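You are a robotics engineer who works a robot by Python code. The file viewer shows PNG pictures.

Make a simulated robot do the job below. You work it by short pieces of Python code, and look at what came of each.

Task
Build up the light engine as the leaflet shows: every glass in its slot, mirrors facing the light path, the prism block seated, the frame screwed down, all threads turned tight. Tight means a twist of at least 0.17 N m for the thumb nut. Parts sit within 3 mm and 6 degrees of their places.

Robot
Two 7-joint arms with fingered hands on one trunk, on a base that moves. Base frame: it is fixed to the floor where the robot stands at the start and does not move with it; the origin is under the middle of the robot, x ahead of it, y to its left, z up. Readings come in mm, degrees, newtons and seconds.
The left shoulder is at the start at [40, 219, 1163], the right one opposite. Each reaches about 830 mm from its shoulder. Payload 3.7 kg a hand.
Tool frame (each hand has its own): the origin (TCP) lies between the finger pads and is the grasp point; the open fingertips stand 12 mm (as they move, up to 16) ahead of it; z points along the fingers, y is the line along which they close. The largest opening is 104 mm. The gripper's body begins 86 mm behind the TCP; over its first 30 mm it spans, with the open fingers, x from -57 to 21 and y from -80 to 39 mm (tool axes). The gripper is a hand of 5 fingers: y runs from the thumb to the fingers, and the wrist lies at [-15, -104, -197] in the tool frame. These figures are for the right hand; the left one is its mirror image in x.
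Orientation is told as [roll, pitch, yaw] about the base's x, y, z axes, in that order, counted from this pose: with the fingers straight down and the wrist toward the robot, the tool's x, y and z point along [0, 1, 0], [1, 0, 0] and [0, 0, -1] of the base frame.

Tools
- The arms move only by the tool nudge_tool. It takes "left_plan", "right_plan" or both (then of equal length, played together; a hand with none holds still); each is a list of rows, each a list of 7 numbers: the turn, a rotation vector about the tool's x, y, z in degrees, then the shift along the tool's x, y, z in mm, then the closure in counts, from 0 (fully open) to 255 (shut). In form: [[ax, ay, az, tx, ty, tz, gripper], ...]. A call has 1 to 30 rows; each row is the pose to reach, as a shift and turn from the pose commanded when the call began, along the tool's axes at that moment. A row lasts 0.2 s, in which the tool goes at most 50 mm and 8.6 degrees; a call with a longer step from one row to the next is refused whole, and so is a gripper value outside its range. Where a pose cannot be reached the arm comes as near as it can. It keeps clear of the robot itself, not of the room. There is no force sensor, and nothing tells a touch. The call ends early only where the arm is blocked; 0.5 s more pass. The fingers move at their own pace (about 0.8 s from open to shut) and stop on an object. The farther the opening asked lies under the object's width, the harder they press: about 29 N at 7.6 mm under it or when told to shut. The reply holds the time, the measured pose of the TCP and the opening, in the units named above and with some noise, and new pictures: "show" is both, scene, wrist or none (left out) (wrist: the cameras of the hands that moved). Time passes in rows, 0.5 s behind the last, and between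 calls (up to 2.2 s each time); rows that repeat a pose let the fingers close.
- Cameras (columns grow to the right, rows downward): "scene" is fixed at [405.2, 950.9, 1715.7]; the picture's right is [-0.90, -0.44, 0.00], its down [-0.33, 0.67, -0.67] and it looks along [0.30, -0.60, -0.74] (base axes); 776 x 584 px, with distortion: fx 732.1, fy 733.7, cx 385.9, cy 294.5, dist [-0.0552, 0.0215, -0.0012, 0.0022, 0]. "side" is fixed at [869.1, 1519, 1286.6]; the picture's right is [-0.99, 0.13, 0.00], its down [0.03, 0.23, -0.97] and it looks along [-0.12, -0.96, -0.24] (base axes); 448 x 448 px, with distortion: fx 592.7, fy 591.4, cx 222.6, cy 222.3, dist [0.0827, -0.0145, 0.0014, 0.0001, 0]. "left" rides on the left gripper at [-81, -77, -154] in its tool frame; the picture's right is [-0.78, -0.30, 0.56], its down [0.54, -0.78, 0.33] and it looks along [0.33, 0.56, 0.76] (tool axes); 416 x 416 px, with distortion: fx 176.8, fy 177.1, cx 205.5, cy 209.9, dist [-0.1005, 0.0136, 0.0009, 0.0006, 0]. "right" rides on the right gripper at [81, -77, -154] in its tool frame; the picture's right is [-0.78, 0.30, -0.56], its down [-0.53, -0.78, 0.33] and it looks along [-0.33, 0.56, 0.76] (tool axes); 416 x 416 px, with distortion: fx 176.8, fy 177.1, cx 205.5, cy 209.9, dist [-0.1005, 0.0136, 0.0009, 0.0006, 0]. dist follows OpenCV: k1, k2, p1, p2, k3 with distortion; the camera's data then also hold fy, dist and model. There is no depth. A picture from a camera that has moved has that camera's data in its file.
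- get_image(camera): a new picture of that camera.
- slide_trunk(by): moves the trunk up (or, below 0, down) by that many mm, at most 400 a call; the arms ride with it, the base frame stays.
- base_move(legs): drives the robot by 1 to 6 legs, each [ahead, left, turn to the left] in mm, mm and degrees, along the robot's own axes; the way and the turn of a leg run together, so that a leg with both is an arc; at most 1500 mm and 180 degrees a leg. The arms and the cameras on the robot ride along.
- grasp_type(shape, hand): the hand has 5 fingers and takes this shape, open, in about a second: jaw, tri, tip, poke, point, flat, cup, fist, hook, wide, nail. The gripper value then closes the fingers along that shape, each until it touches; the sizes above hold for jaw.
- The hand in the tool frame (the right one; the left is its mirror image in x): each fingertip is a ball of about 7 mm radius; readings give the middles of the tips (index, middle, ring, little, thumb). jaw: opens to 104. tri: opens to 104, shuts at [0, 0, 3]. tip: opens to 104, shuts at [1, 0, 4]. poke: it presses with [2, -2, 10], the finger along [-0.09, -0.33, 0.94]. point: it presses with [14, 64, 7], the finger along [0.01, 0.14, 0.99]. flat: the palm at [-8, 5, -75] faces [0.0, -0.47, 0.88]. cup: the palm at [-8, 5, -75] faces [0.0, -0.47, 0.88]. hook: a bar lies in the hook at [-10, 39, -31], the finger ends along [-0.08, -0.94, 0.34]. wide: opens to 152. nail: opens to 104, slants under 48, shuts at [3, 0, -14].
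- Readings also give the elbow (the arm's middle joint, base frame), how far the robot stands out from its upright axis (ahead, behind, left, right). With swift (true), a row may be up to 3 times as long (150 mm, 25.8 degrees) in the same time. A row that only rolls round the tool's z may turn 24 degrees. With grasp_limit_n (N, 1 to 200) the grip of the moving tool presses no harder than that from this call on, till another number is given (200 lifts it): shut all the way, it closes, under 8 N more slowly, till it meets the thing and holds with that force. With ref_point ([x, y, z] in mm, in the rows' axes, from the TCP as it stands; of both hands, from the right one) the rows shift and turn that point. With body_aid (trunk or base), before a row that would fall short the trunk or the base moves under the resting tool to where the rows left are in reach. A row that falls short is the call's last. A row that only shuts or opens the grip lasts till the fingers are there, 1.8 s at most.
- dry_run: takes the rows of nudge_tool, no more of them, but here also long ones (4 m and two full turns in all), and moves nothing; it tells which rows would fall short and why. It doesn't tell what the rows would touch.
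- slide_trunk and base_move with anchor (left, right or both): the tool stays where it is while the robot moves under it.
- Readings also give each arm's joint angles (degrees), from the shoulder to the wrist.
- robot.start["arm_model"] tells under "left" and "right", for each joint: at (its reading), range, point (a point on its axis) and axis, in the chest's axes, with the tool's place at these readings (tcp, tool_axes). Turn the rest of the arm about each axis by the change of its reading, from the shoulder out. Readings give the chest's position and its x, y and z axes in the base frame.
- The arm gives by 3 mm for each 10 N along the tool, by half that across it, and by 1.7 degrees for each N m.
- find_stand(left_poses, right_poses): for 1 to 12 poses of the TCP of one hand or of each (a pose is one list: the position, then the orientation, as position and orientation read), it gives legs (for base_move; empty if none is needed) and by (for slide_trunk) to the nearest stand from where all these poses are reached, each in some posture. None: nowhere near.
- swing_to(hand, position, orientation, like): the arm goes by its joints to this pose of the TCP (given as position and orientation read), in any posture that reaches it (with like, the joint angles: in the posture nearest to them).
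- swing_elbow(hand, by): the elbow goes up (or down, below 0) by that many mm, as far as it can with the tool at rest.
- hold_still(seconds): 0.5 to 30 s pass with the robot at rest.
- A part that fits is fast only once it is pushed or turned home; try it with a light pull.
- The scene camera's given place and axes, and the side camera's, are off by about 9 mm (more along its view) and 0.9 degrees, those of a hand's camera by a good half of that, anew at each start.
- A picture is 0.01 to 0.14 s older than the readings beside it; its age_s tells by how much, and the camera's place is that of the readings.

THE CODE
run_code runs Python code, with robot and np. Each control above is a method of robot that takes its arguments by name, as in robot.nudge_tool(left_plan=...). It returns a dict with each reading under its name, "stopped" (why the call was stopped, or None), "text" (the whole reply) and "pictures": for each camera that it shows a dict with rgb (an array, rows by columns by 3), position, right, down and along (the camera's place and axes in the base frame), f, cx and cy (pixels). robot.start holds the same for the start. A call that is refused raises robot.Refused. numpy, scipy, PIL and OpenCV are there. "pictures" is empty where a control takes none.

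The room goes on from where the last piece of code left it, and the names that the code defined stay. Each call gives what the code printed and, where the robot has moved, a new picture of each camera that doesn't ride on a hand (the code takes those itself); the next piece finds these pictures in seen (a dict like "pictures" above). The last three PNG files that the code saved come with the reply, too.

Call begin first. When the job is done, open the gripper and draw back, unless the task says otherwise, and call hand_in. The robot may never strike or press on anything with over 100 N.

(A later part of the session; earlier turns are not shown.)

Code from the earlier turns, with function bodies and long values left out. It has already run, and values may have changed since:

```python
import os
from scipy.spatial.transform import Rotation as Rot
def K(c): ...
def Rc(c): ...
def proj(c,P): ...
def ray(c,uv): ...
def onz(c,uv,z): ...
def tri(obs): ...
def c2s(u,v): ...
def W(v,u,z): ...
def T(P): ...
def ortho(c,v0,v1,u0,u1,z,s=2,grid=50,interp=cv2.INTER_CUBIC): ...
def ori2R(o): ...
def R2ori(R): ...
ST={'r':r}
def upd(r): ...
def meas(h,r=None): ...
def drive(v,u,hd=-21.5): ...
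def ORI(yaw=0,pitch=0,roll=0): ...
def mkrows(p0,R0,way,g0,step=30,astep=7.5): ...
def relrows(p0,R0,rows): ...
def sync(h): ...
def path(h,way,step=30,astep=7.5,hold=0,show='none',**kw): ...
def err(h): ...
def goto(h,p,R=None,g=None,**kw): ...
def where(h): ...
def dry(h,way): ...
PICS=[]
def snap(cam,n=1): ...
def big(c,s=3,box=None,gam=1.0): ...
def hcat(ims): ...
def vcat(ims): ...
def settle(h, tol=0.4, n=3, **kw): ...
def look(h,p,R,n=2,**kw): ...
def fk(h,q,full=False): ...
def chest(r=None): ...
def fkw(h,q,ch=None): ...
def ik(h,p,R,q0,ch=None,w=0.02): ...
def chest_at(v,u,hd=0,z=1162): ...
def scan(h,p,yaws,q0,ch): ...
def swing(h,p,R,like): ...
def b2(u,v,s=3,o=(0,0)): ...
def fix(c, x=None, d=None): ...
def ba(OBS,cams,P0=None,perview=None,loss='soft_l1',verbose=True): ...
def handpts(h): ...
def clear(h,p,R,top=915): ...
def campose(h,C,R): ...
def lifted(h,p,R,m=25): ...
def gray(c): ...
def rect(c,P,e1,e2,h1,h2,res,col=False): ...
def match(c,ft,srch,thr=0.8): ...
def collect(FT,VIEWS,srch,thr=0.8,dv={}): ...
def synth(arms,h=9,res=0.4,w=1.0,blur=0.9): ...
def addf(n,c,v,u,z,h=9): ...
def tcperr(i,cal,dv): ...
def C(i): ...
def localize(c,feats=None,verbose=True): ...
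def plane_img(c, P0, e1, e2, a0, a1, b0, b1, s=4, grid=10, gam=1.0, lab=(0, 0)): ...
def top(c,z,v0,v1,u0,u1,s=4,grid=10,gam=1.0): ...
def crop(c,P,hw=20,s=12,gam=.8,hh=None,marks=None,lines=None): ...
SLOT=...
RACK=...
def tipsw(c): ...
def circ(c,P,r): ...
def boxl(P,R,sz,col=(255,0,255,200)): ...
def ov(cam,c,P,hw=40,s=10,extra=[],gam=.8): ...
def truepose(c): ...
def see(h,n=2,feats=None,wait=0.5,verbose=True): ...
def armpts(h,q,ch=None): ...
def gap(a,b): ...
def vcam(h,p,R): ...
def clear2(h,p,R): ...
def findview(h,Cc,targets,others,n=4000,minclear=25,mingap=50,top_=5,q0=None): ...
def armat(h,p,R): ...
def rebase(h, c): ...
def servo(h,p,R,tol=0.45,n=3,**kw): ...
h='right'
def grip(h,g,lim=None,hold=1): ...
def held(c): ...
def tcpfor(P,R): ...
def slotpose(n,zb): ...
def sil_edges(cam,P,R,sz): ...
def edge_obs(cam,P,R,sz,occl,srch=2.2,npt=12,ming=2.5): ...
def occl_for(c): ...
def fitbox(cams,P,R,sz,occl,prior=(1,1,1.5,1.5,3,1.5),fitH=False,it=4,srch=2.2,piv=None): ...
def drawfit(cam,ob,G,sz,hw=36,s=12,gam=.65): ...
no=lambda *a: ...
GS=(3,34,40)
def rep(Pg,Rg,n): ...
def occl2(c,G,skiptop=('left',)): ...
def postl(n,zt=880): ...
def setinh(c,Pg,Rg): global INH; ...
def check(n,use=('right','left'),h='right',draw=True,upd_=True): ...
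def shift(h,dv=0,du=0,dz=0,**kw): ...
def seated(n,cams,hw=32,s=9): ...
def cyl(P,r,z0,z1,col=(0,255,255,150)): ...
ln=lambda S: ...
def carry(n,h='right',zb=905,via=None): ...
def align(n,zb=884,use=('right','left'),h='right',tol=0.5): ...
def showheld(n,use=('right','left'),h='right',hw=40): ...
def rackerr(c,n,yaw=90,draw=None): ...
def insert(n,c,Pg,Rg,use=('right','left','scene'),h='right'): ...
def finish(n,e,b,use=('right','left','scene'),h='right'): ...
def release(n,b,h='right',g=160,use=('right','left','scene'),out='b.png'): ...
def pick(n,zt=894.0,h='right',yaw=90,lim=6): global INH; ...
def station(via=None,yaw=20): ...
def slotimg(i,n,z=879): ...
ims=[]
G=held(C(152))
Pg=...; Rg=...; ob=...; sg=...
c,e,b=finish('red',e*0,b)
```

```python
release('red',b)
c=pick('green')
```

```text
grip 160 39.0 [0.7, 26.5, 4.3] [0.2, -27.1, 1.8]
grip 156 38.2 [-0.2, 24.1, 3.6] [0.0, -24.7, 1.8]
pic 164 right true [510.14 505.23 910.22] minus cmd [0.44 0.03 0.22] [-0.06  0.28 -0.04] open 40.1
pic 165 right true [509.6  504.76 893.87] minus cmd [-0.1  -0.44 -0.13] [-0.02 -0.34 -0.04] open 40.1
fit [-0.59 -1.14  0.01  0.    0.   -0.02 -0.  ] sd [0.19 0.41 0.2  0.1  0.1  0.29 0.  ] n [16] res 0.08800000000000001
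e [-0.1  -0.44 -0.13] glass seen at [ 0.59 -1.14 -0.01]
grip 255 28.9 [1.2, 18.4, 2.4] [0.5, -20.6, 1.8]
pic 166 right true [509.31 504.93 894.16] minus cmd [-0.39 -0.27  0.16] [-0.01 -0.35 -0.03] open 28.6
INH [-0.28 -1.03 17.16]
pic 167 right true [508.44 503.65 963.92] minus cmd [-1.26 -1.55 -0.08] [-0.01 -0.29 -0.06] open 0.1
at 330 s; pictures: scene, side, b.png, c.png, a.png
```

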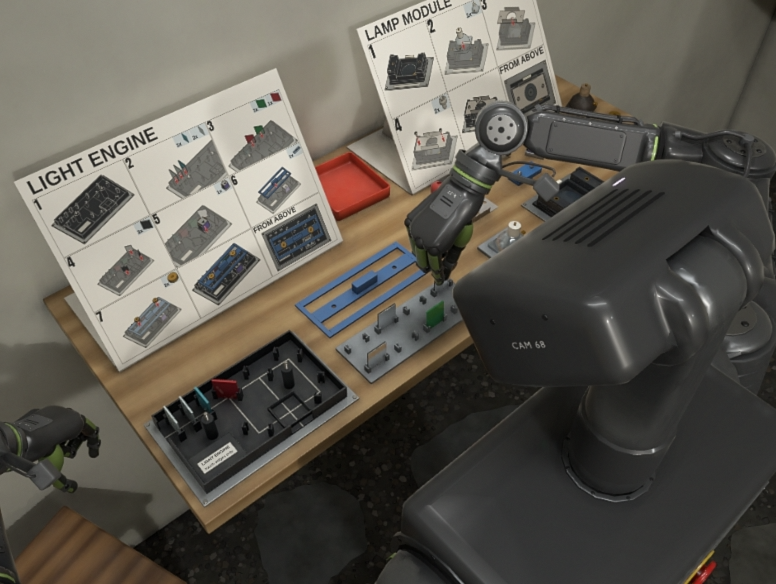

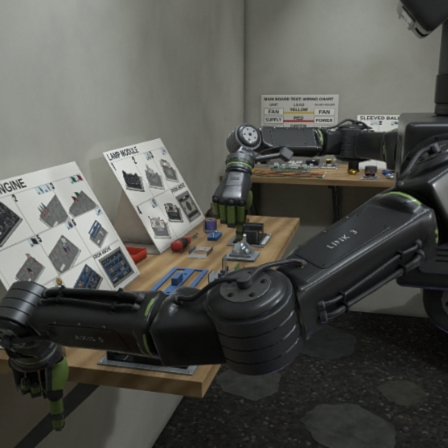

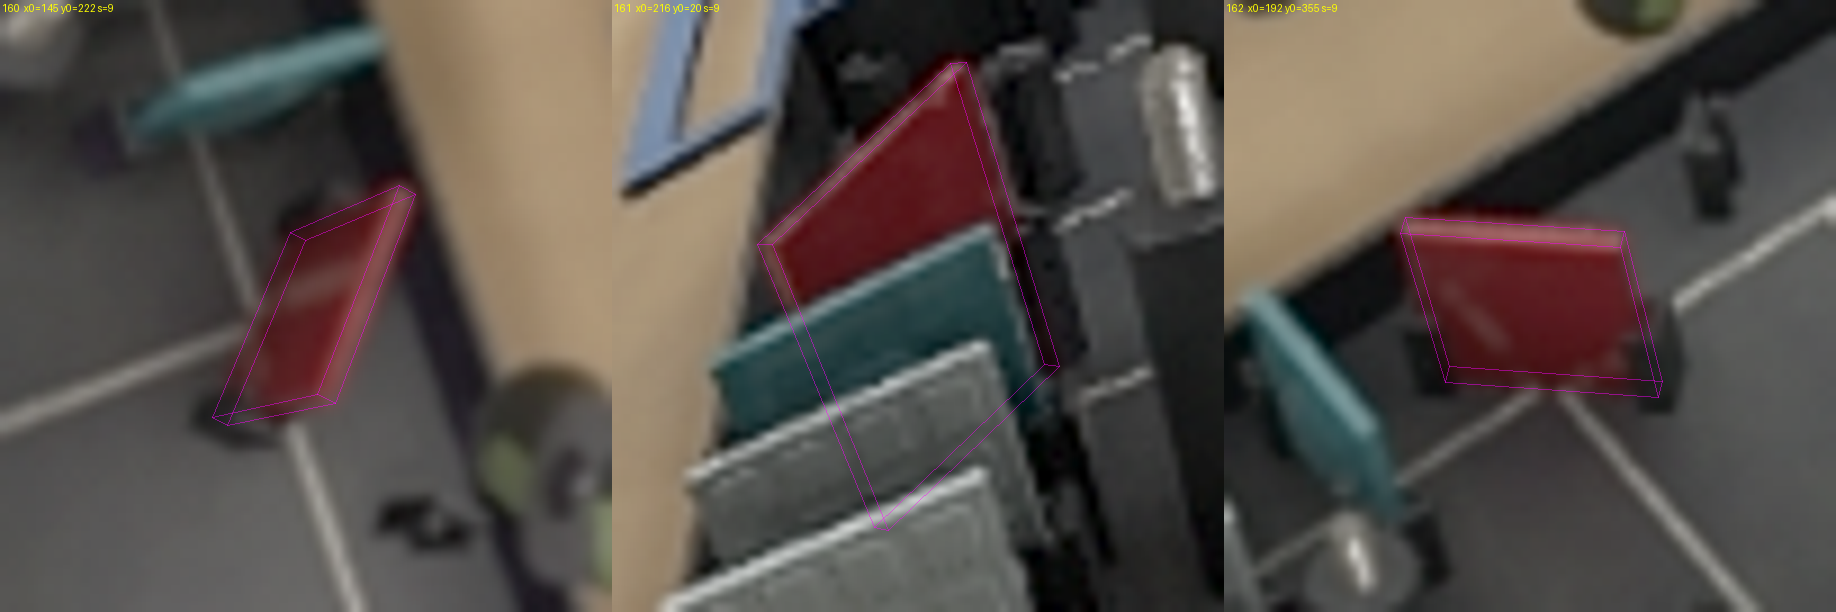

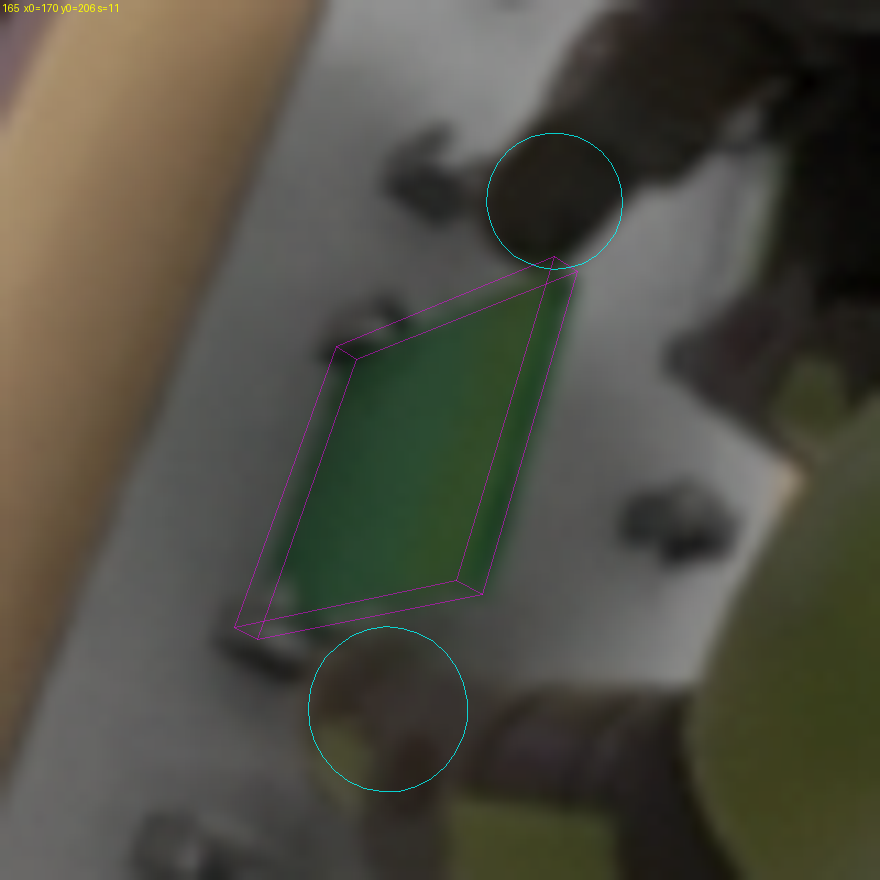

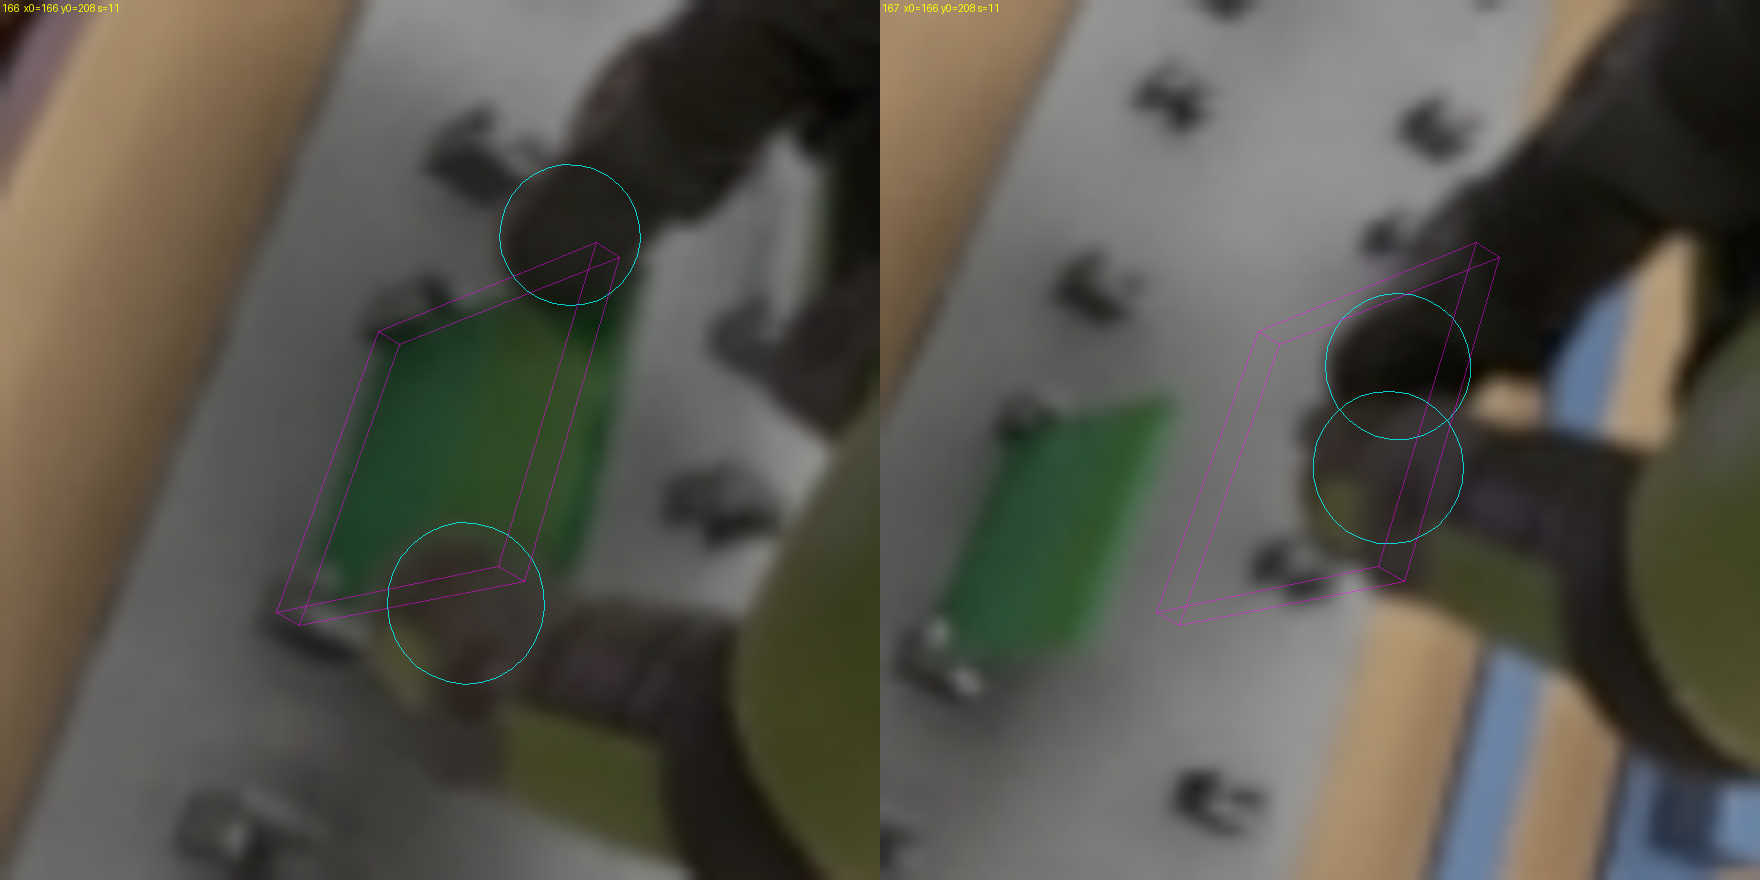

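```python
grip(h,135,None,2); grip(h,156,None,3)
c=see(h,3); rebase(h,c)
goto(h,W(*RACK['green'],925),ORI(90),step=10)
c=see(h,3); sc=fix(snap('scene',4)); print(c['tips'][0],c['tips'][4])
def rackfit(n,cams,occ,yaw=90,draw='a.png'):
    P=W(*RACK[n],877); R=ORI(yaw)
    def oc(cam,X,uv): return (T(X)[2]<874 and abs(T(X)[1]-RACK[n][1])>11) or occ(cam,X,uv)
    (Pg,Rg,sg),ob=fitbox(cams,P,R,GS,oc,prior=(.5,.7,.3,1,4,1),srch=3,piv=np.array([0,0,15.]),it=5)
    print('top',T(Pg+Rg@[0,0,-20]),'grip level',T(Pg+Rg@[0,0,-13]),'bottom',T(Pg+Rg@[0,0,20]))
    if draw: hcat([drawfit(cam,o,(Pg,Rg),sg,30,10) for cam,o in ob]).save(draw)
    return Pg,Rg
Pg,Rg=rackfit('green',[c,sc],occl_for(c))
```

```text
grip 135 49.1 [-0.1, 32.3, 4.1] [-1.4, -32.2, 3.0]
grip 156 41.1 [-0.2, 26.1, 4.4] [-0.3, -28.2, 3.0]
pic 168 right true [508.49 503.64 963.81] minus cmd [-1.21 -1.56 -0.19] [ 0.01 -0.28 -0.05] open 41.2
pic 169 right true [510.36 505.46 925.1 ] minus cmd [0.66 1.06 0.1 ] [ 0.06 -0.18  0.05] open 41.2
[-0.2, 26.1, 4.4] [-0.3, -28.2, 3.0]
fit [-1.27 -0.73  1.05 -0.05  2.8  -0.03  0.  ] sd [0.24 0.37 0.46 0.78 0.38 0.56 0.  ] n [34, 32] res 0.196
top [512.68 503.64 895.91] grip level [512.34 503.65 888.91] bottom [510.72 503.67 855.95]
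at 335 s; pictures: scene, side, a.png
```

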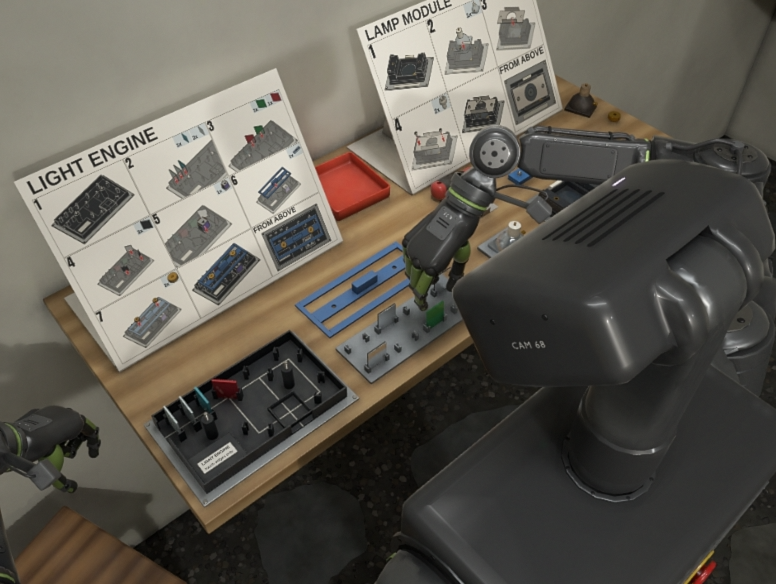

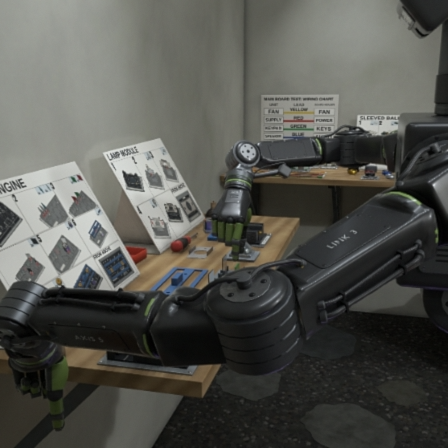

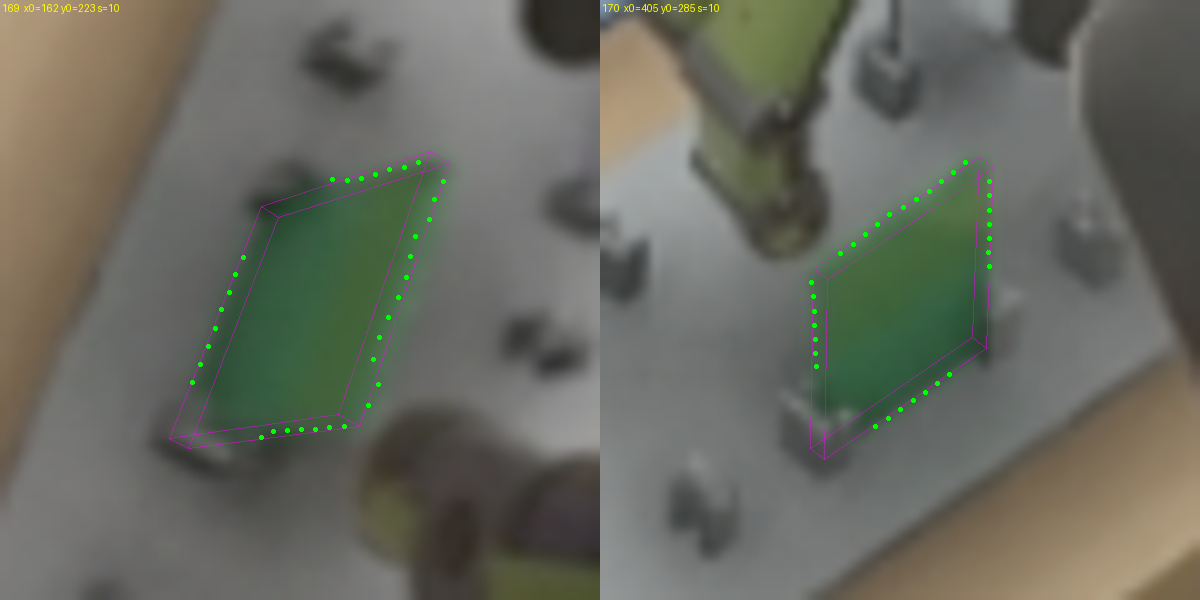

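```python
def topedge(c,n,v0,yaw=90):
    # across-position of the glass top, as this picture sees it
    P=W(v0,RACK[n][1],877); R=ORI(yaw); f=occl_for(c)
    def oc(cam,X,uv): return T(X)[2]<896 or f(cam,X,uv)
    (Pg,Rg,sg),ob=fitbox([c],P,R,GS,oc,prior=(3,.1,.1,.1,.1,.3),srch=2.5)
    return T(Pg)[0],ob[0][1],(Pg,Rg)
rebase(h,c); goto(h,W(512.3,504.8,894),ORI(90),step=5)
for i in range(3):
    c=see(h,3); vt,o,G=topedge(c,'green',512.5); e=T(c['true'][0])-[vt-0.3,504.8,894]; print('top',vt,'e',e,c['tips'][0],c['tips'][4])
    if abs(e[0])<0.4 and np.abs(e).max()<0.9: break
    if i<2: shift(h,*(-0.8*e))
hcat([drawfit(c,o,G,GS,40,11),ov(c,c,G[0],40,11)]).save('a.png')
```

```text
pic 171 right true [511.97 505.3  893.41] minus cmd [-0.33  0.5  -0.59] [-0.03 -0.25  0.01] open 41.2
fit [-0.5  0.  -0.  -0.   0.   0.   0. ] sd [0.15 0.1  0.1  0.1  0.1  0.28 0.  ] n [12] res 0.052000000000000005
top 513.0030526973468 e [-0.73  0.5  -0.59] [-0.2, 26.1, 4.4] [-0.3, -28.2, 3.0]
pic 172 right true [512.51 504.49 893.31] minus cmd [-0.37  0.08 -1.17] [-0.01 -0.25  0.01] open 41.2
fit [-0.6   0.   -0.    0.    0.   -0.03  0.  ] sd [0.15 0.1  0.1  0.1  0.1  0.29 0.  ] n [12] res 0.016
top 513.1016340079926 e [-0.29 -0.31 -0.69] [-0.2, 26.1, 4.4] [-0.3, -28.2, 3.0]
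at 338 s; pictures: scene, side, a.png
```

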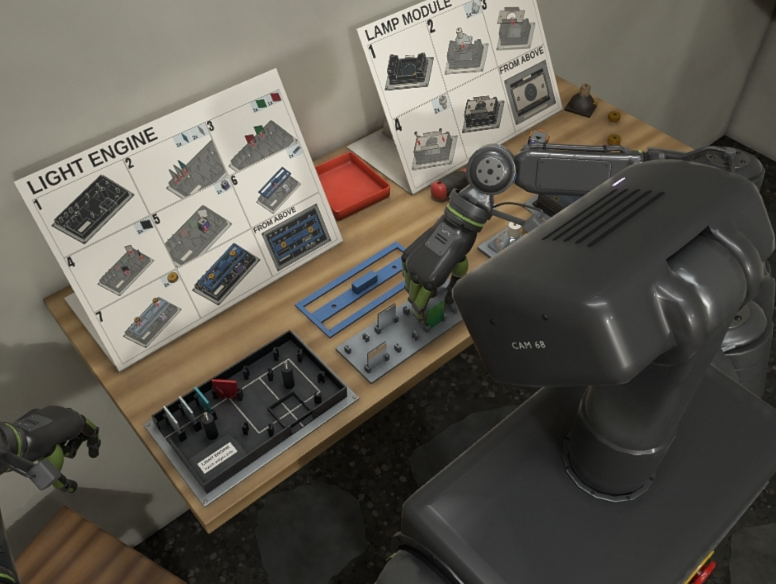

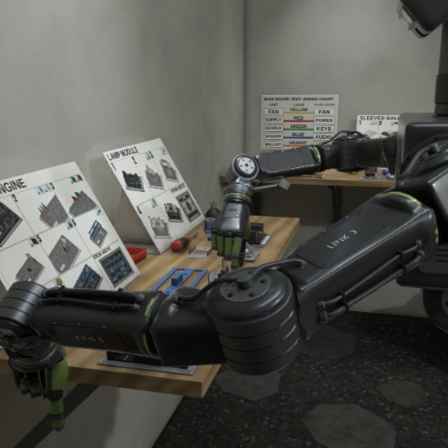

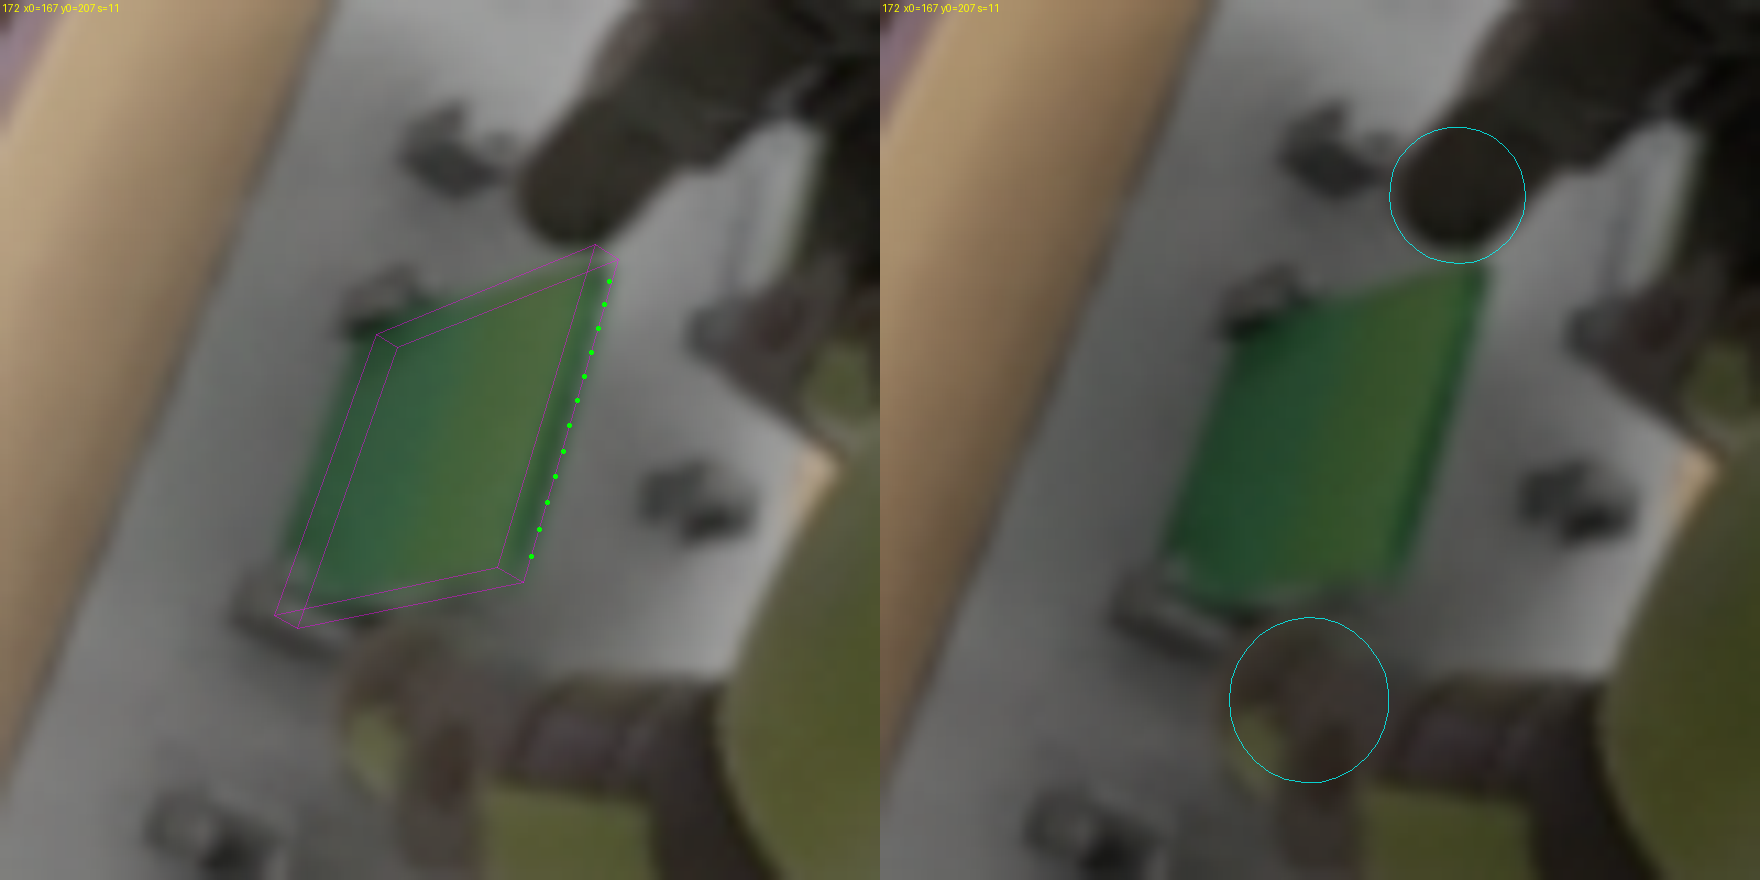

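```python
shift(h,0.5,0,0.3)
c=see(h,2)
r=grip(h,255,6,3); c0=see(h,3); print(c0['tips'][0],c0['tips'][4])
p,R=c0['true']; Rg=ORI(90)@Rot.from_rotvec([0,np.radians(4.5),0]).as_matrix()
INH=(R.T@(W(511.4,504.0,877)-p),R.T@Rg); print(INH[0],T(Rg@[0,0,-20]))
shift(h,0,0,6,step=2); upd(robot.hold_still(seconds=1.0)); c=see(h,3); print(c['tips'][0],c['tips'][4])
hcat([ov(x,x,held(x)[0],40,11,boxl(*held(x),GS,(255,0,255,120))) for x in(c0,c)]).save('a.png')
```

```text
pic 173 right true [513.17 504.31 893.43] minus cmd [-0.21 -0.09 -1.34] [-0.01 -0.22  0.02] open 41.2
grip 255 30.4 [-0.4, 22.4, 3.9] [0.2, -23.7, 2.0]
pic 174 right true [512.66 504.48 894.33] minus cmd [-0.73  0.08 -0.45] [-0.36  0.11  0.01] open 30.1
[-0.4, 22.4, 3.9] [0.2, -23.7, 2.0]
[ 1.23 -0.37 17.33] [ 1.57 -0.   19.94]
pic 175 right true [513.02 504.6  900.58] minus cmd [-0.36  0.2  -0.2 ] [-0.35  0.17  0.02] open 29.7
[-0.4, 22.4, 3.9] [0.2, -23.7, 2.0]
at 344 s; pictures: scene, side, a.png
```

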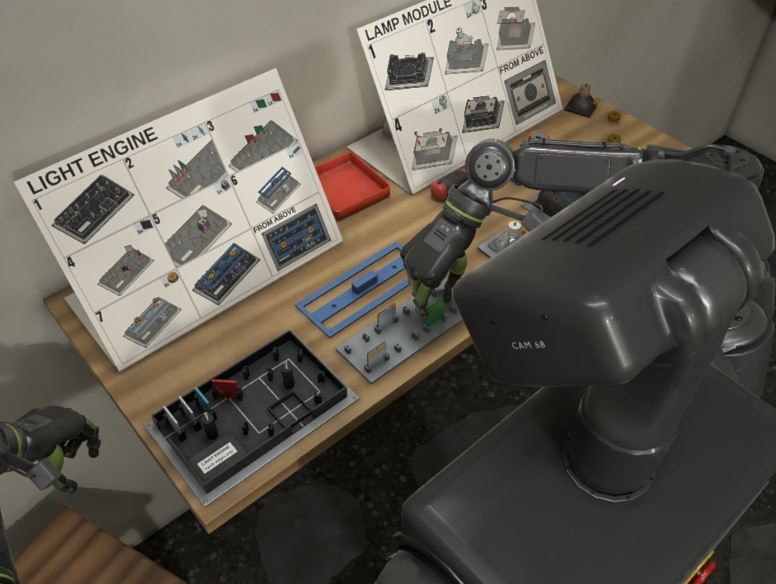

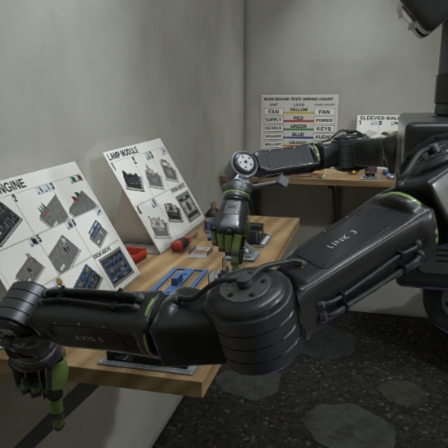

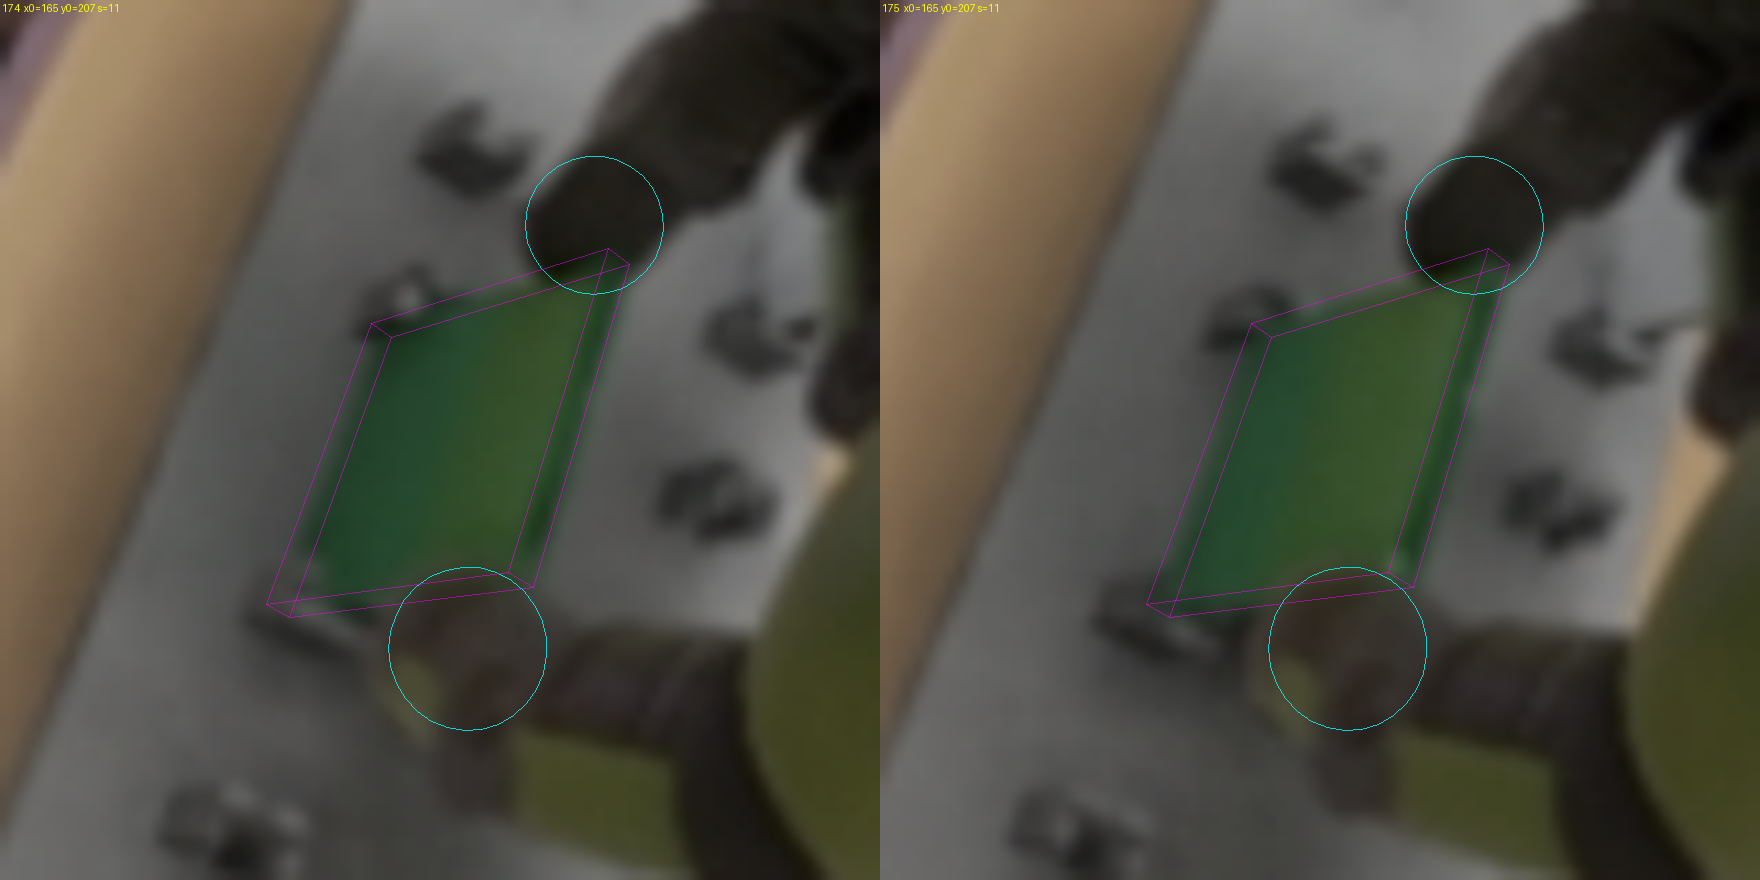

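```python
shift(h,0.5,0,14,step=3); shift(h,0,0,52,step=12)
def station(via=None,yaw=20):
    SLOT['st']=(605,908,yaw)
    p,R=tcpfor(*slotpose('st',930)); path('right',(via or [])+[(p,R)],step=25,astep=6)
    goto('right',*tcpfor(*slotpose('st',910)),step=10)
    return check('st',('right','left','scene'))
c=see(h,2); assert ST['r']['right_opening']>26
c,Pg,Rg=station()
```

```text
pic 176 right true [513.93 504.64 966.83] minus cmd [0.04 0.24 0.06] [-0.37  0.24 -0.01] open 29.7
expect bottom [605.46 906.85 910.46] off slot (across,along) [-1.24  0.04] rot [ 0.15 -0.14 -0.16]
fit [-0.07 -1.05 -0.17 -0.25 -0.73 -0.11  0.  ] sd [0.16 0.19 0.15 0.45 0.3  0.47 0.  ] n [32, 29, 26] res 0.1
seen   bottom [604.8  906.05 910.64] off slot (across,along) [-1.76 -0.85] rot [-0.1  -0.88 -0.27]
tcp-cmd [ 0.52 -1.03  0.46] open 30.4 [-0.4, 22.4, 3.9] [-0.6, -23.1, 2.7]
at 352 s; pictures: scene, side, a.png
```

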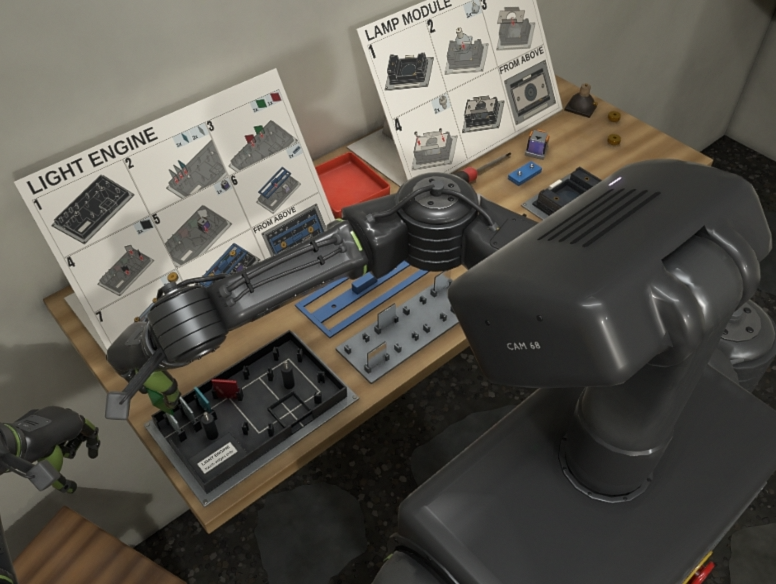

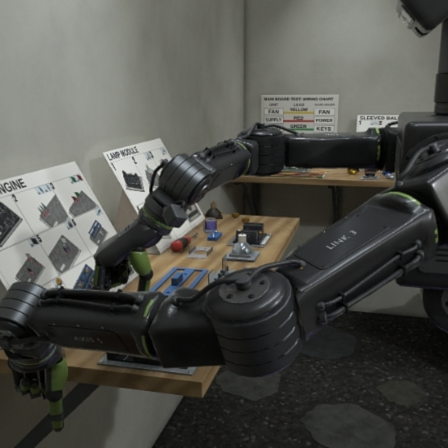

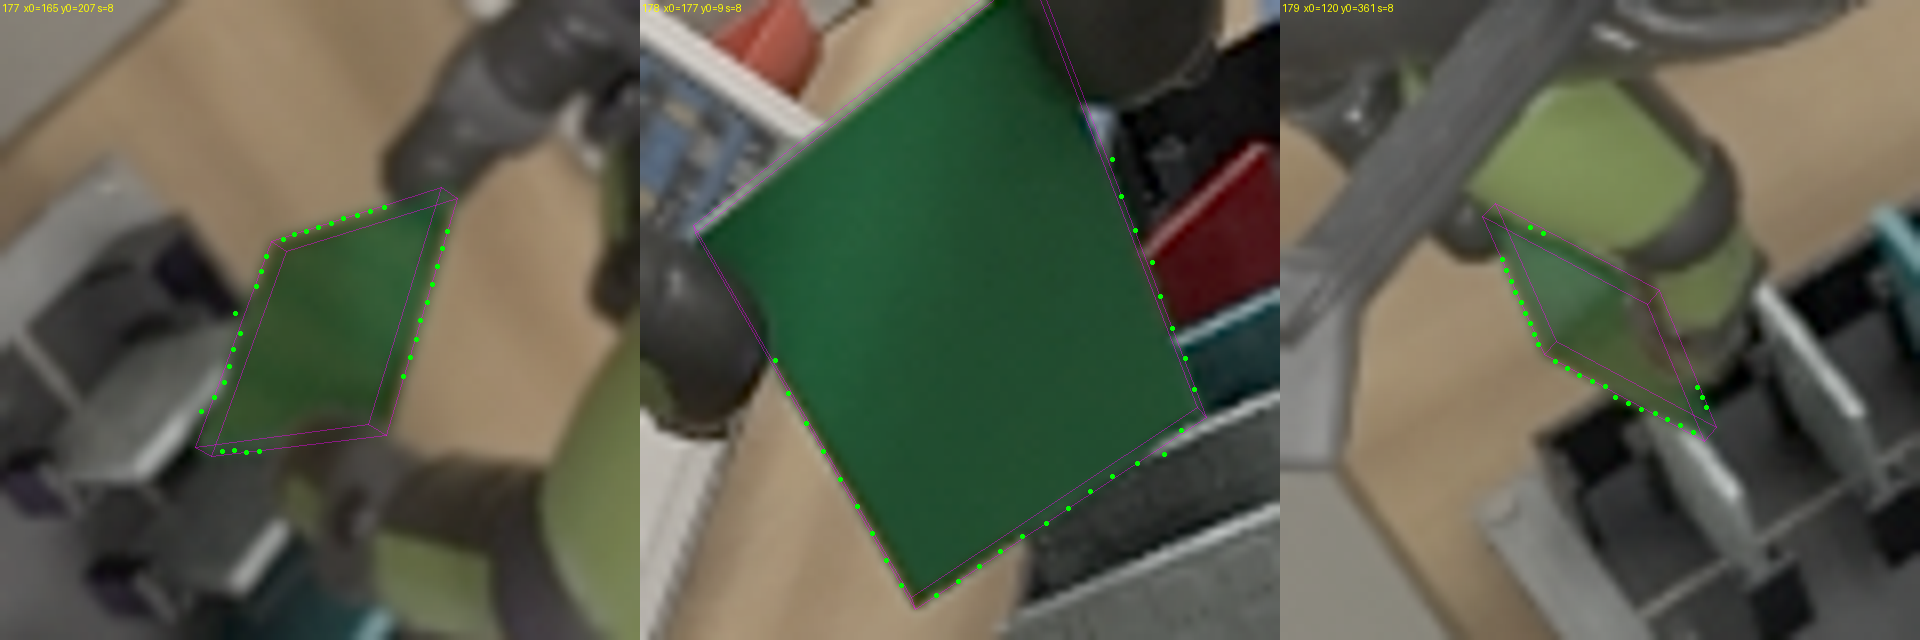

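```python
setinh(c,Pg,Rg); rebase(h,c)
shift(h,0,0,20)
carry('green',zb=900)
c,Pg,Rg=check('green',('right','scene'))
c,e,b=insert('green',c,*held(c))
```

```text
INH [ 0.95 -1.35 17.19] [-0.62  3.65 -0.1 ]
expect bottom [601.5  765.24 899.55] off slot (across,along) [-0.18  0.15] rot [ 0.13  0.08 -0.13]
fit [-0.91  0.61  0.68  0.03  0.18 -0.77 -0.  ] sd [0.46 0.38 0.63 0.73 0.36 0.77 0.  ] n [32, 35] res 0.136
seen   bottom [602.48 765.1  898.86] off slot (across,along) [-0.97  0.74] rot [ 0.16  0.26 -0.9 ]
tcp-cmd [ 0.33  0.01 -0.46] open 30.2 [-0.4, 22.4, 3.9] [-1.2, -22.2, 3.0]
INH [ 0.95 -1.35 17.19] [-0.62  3.65 -0.1 ]
bottom [601.78 764.27 883.53] off slot (across,along) [-1.06 -0.34] rot [ 0.14  0.06 -0.1 ]
open 31.2 [-0.4, 22.4, 3.9] [-0.5, -22.6, 3.2]
bottom [601.46 765.08 883.39] off slot (across,along) [-0.26  0.01] rot [ 0.14  0.08 -0.11]
open 31.2 [-0.4, 22.4, 3.9] [-0.5, -22.6, 3.2]
bottom [601.38 766.01 872.55] off slot (across,along) [0.45 0.61] rot [ 0.15  0.07 -0.11]
open 31.3 [-0.4, 22.4, 3.9] [-0.5, -22.6, 3.2]
at 362 s; pictures: scene, side, b.png
```

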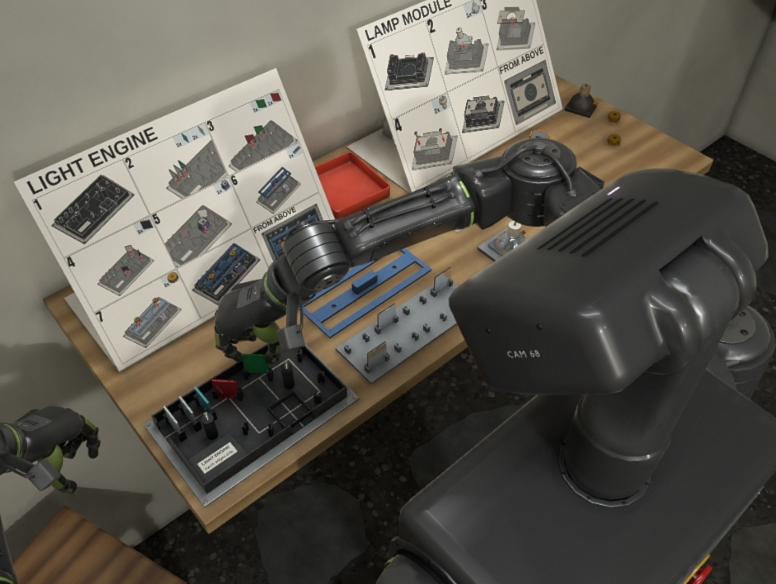

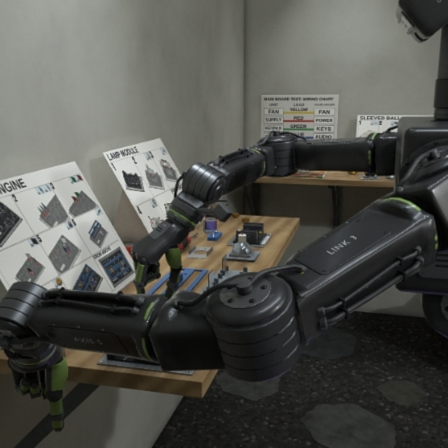

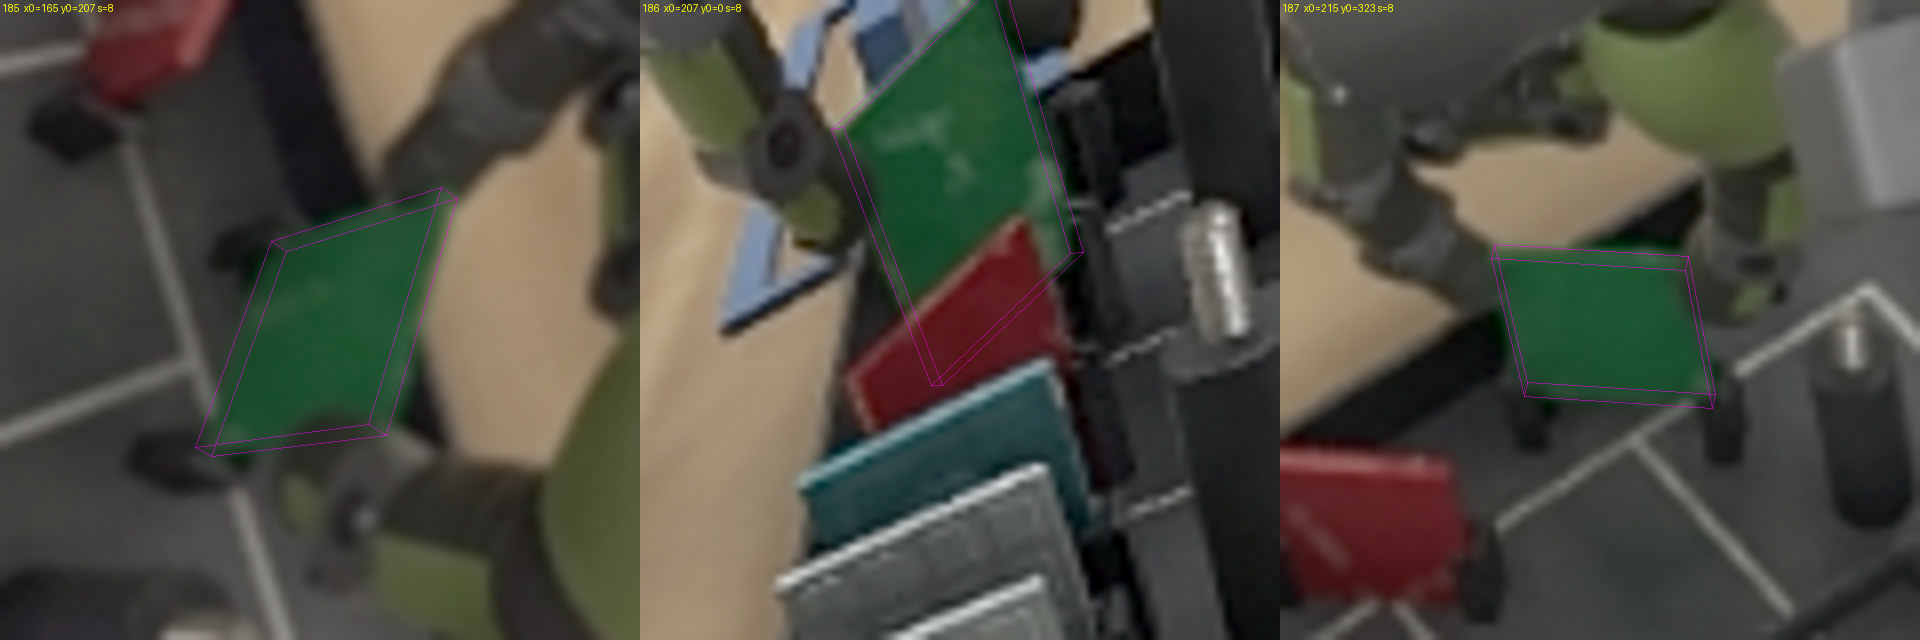

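```python
c,e,b=finish('green',e,b)
release('green',b)
ims=[]
for n,ids in(('m1',(37,20,19,40,14)),('m2',(37,19,40,38,14)),('m3',(37,17,16,38,15))):
    P=W(*RACK[n],877)
    ims.append(hcat([crop(C(i),P,27,7,.7,lines=boxl(P,ORI(90),GS,(255,0,255,110))) for i in ids]))
vcat(ims).save('c.png')
```

```text
bottom [601.8  766.36 859.3 ] off slot (across,along) [0.4  1.15] rot [-0.19  0.08 -0.08]
open 30.0 [-0.2, 20.9, 4.3] [-0.5, -22.6, 3.2]
grip 160 38.5 [0.5, 26.7, 3.8] [-0.2, -26.8, 3.0]
at 370 s; pictures: scene, side, a.png, b.png, c.png
```

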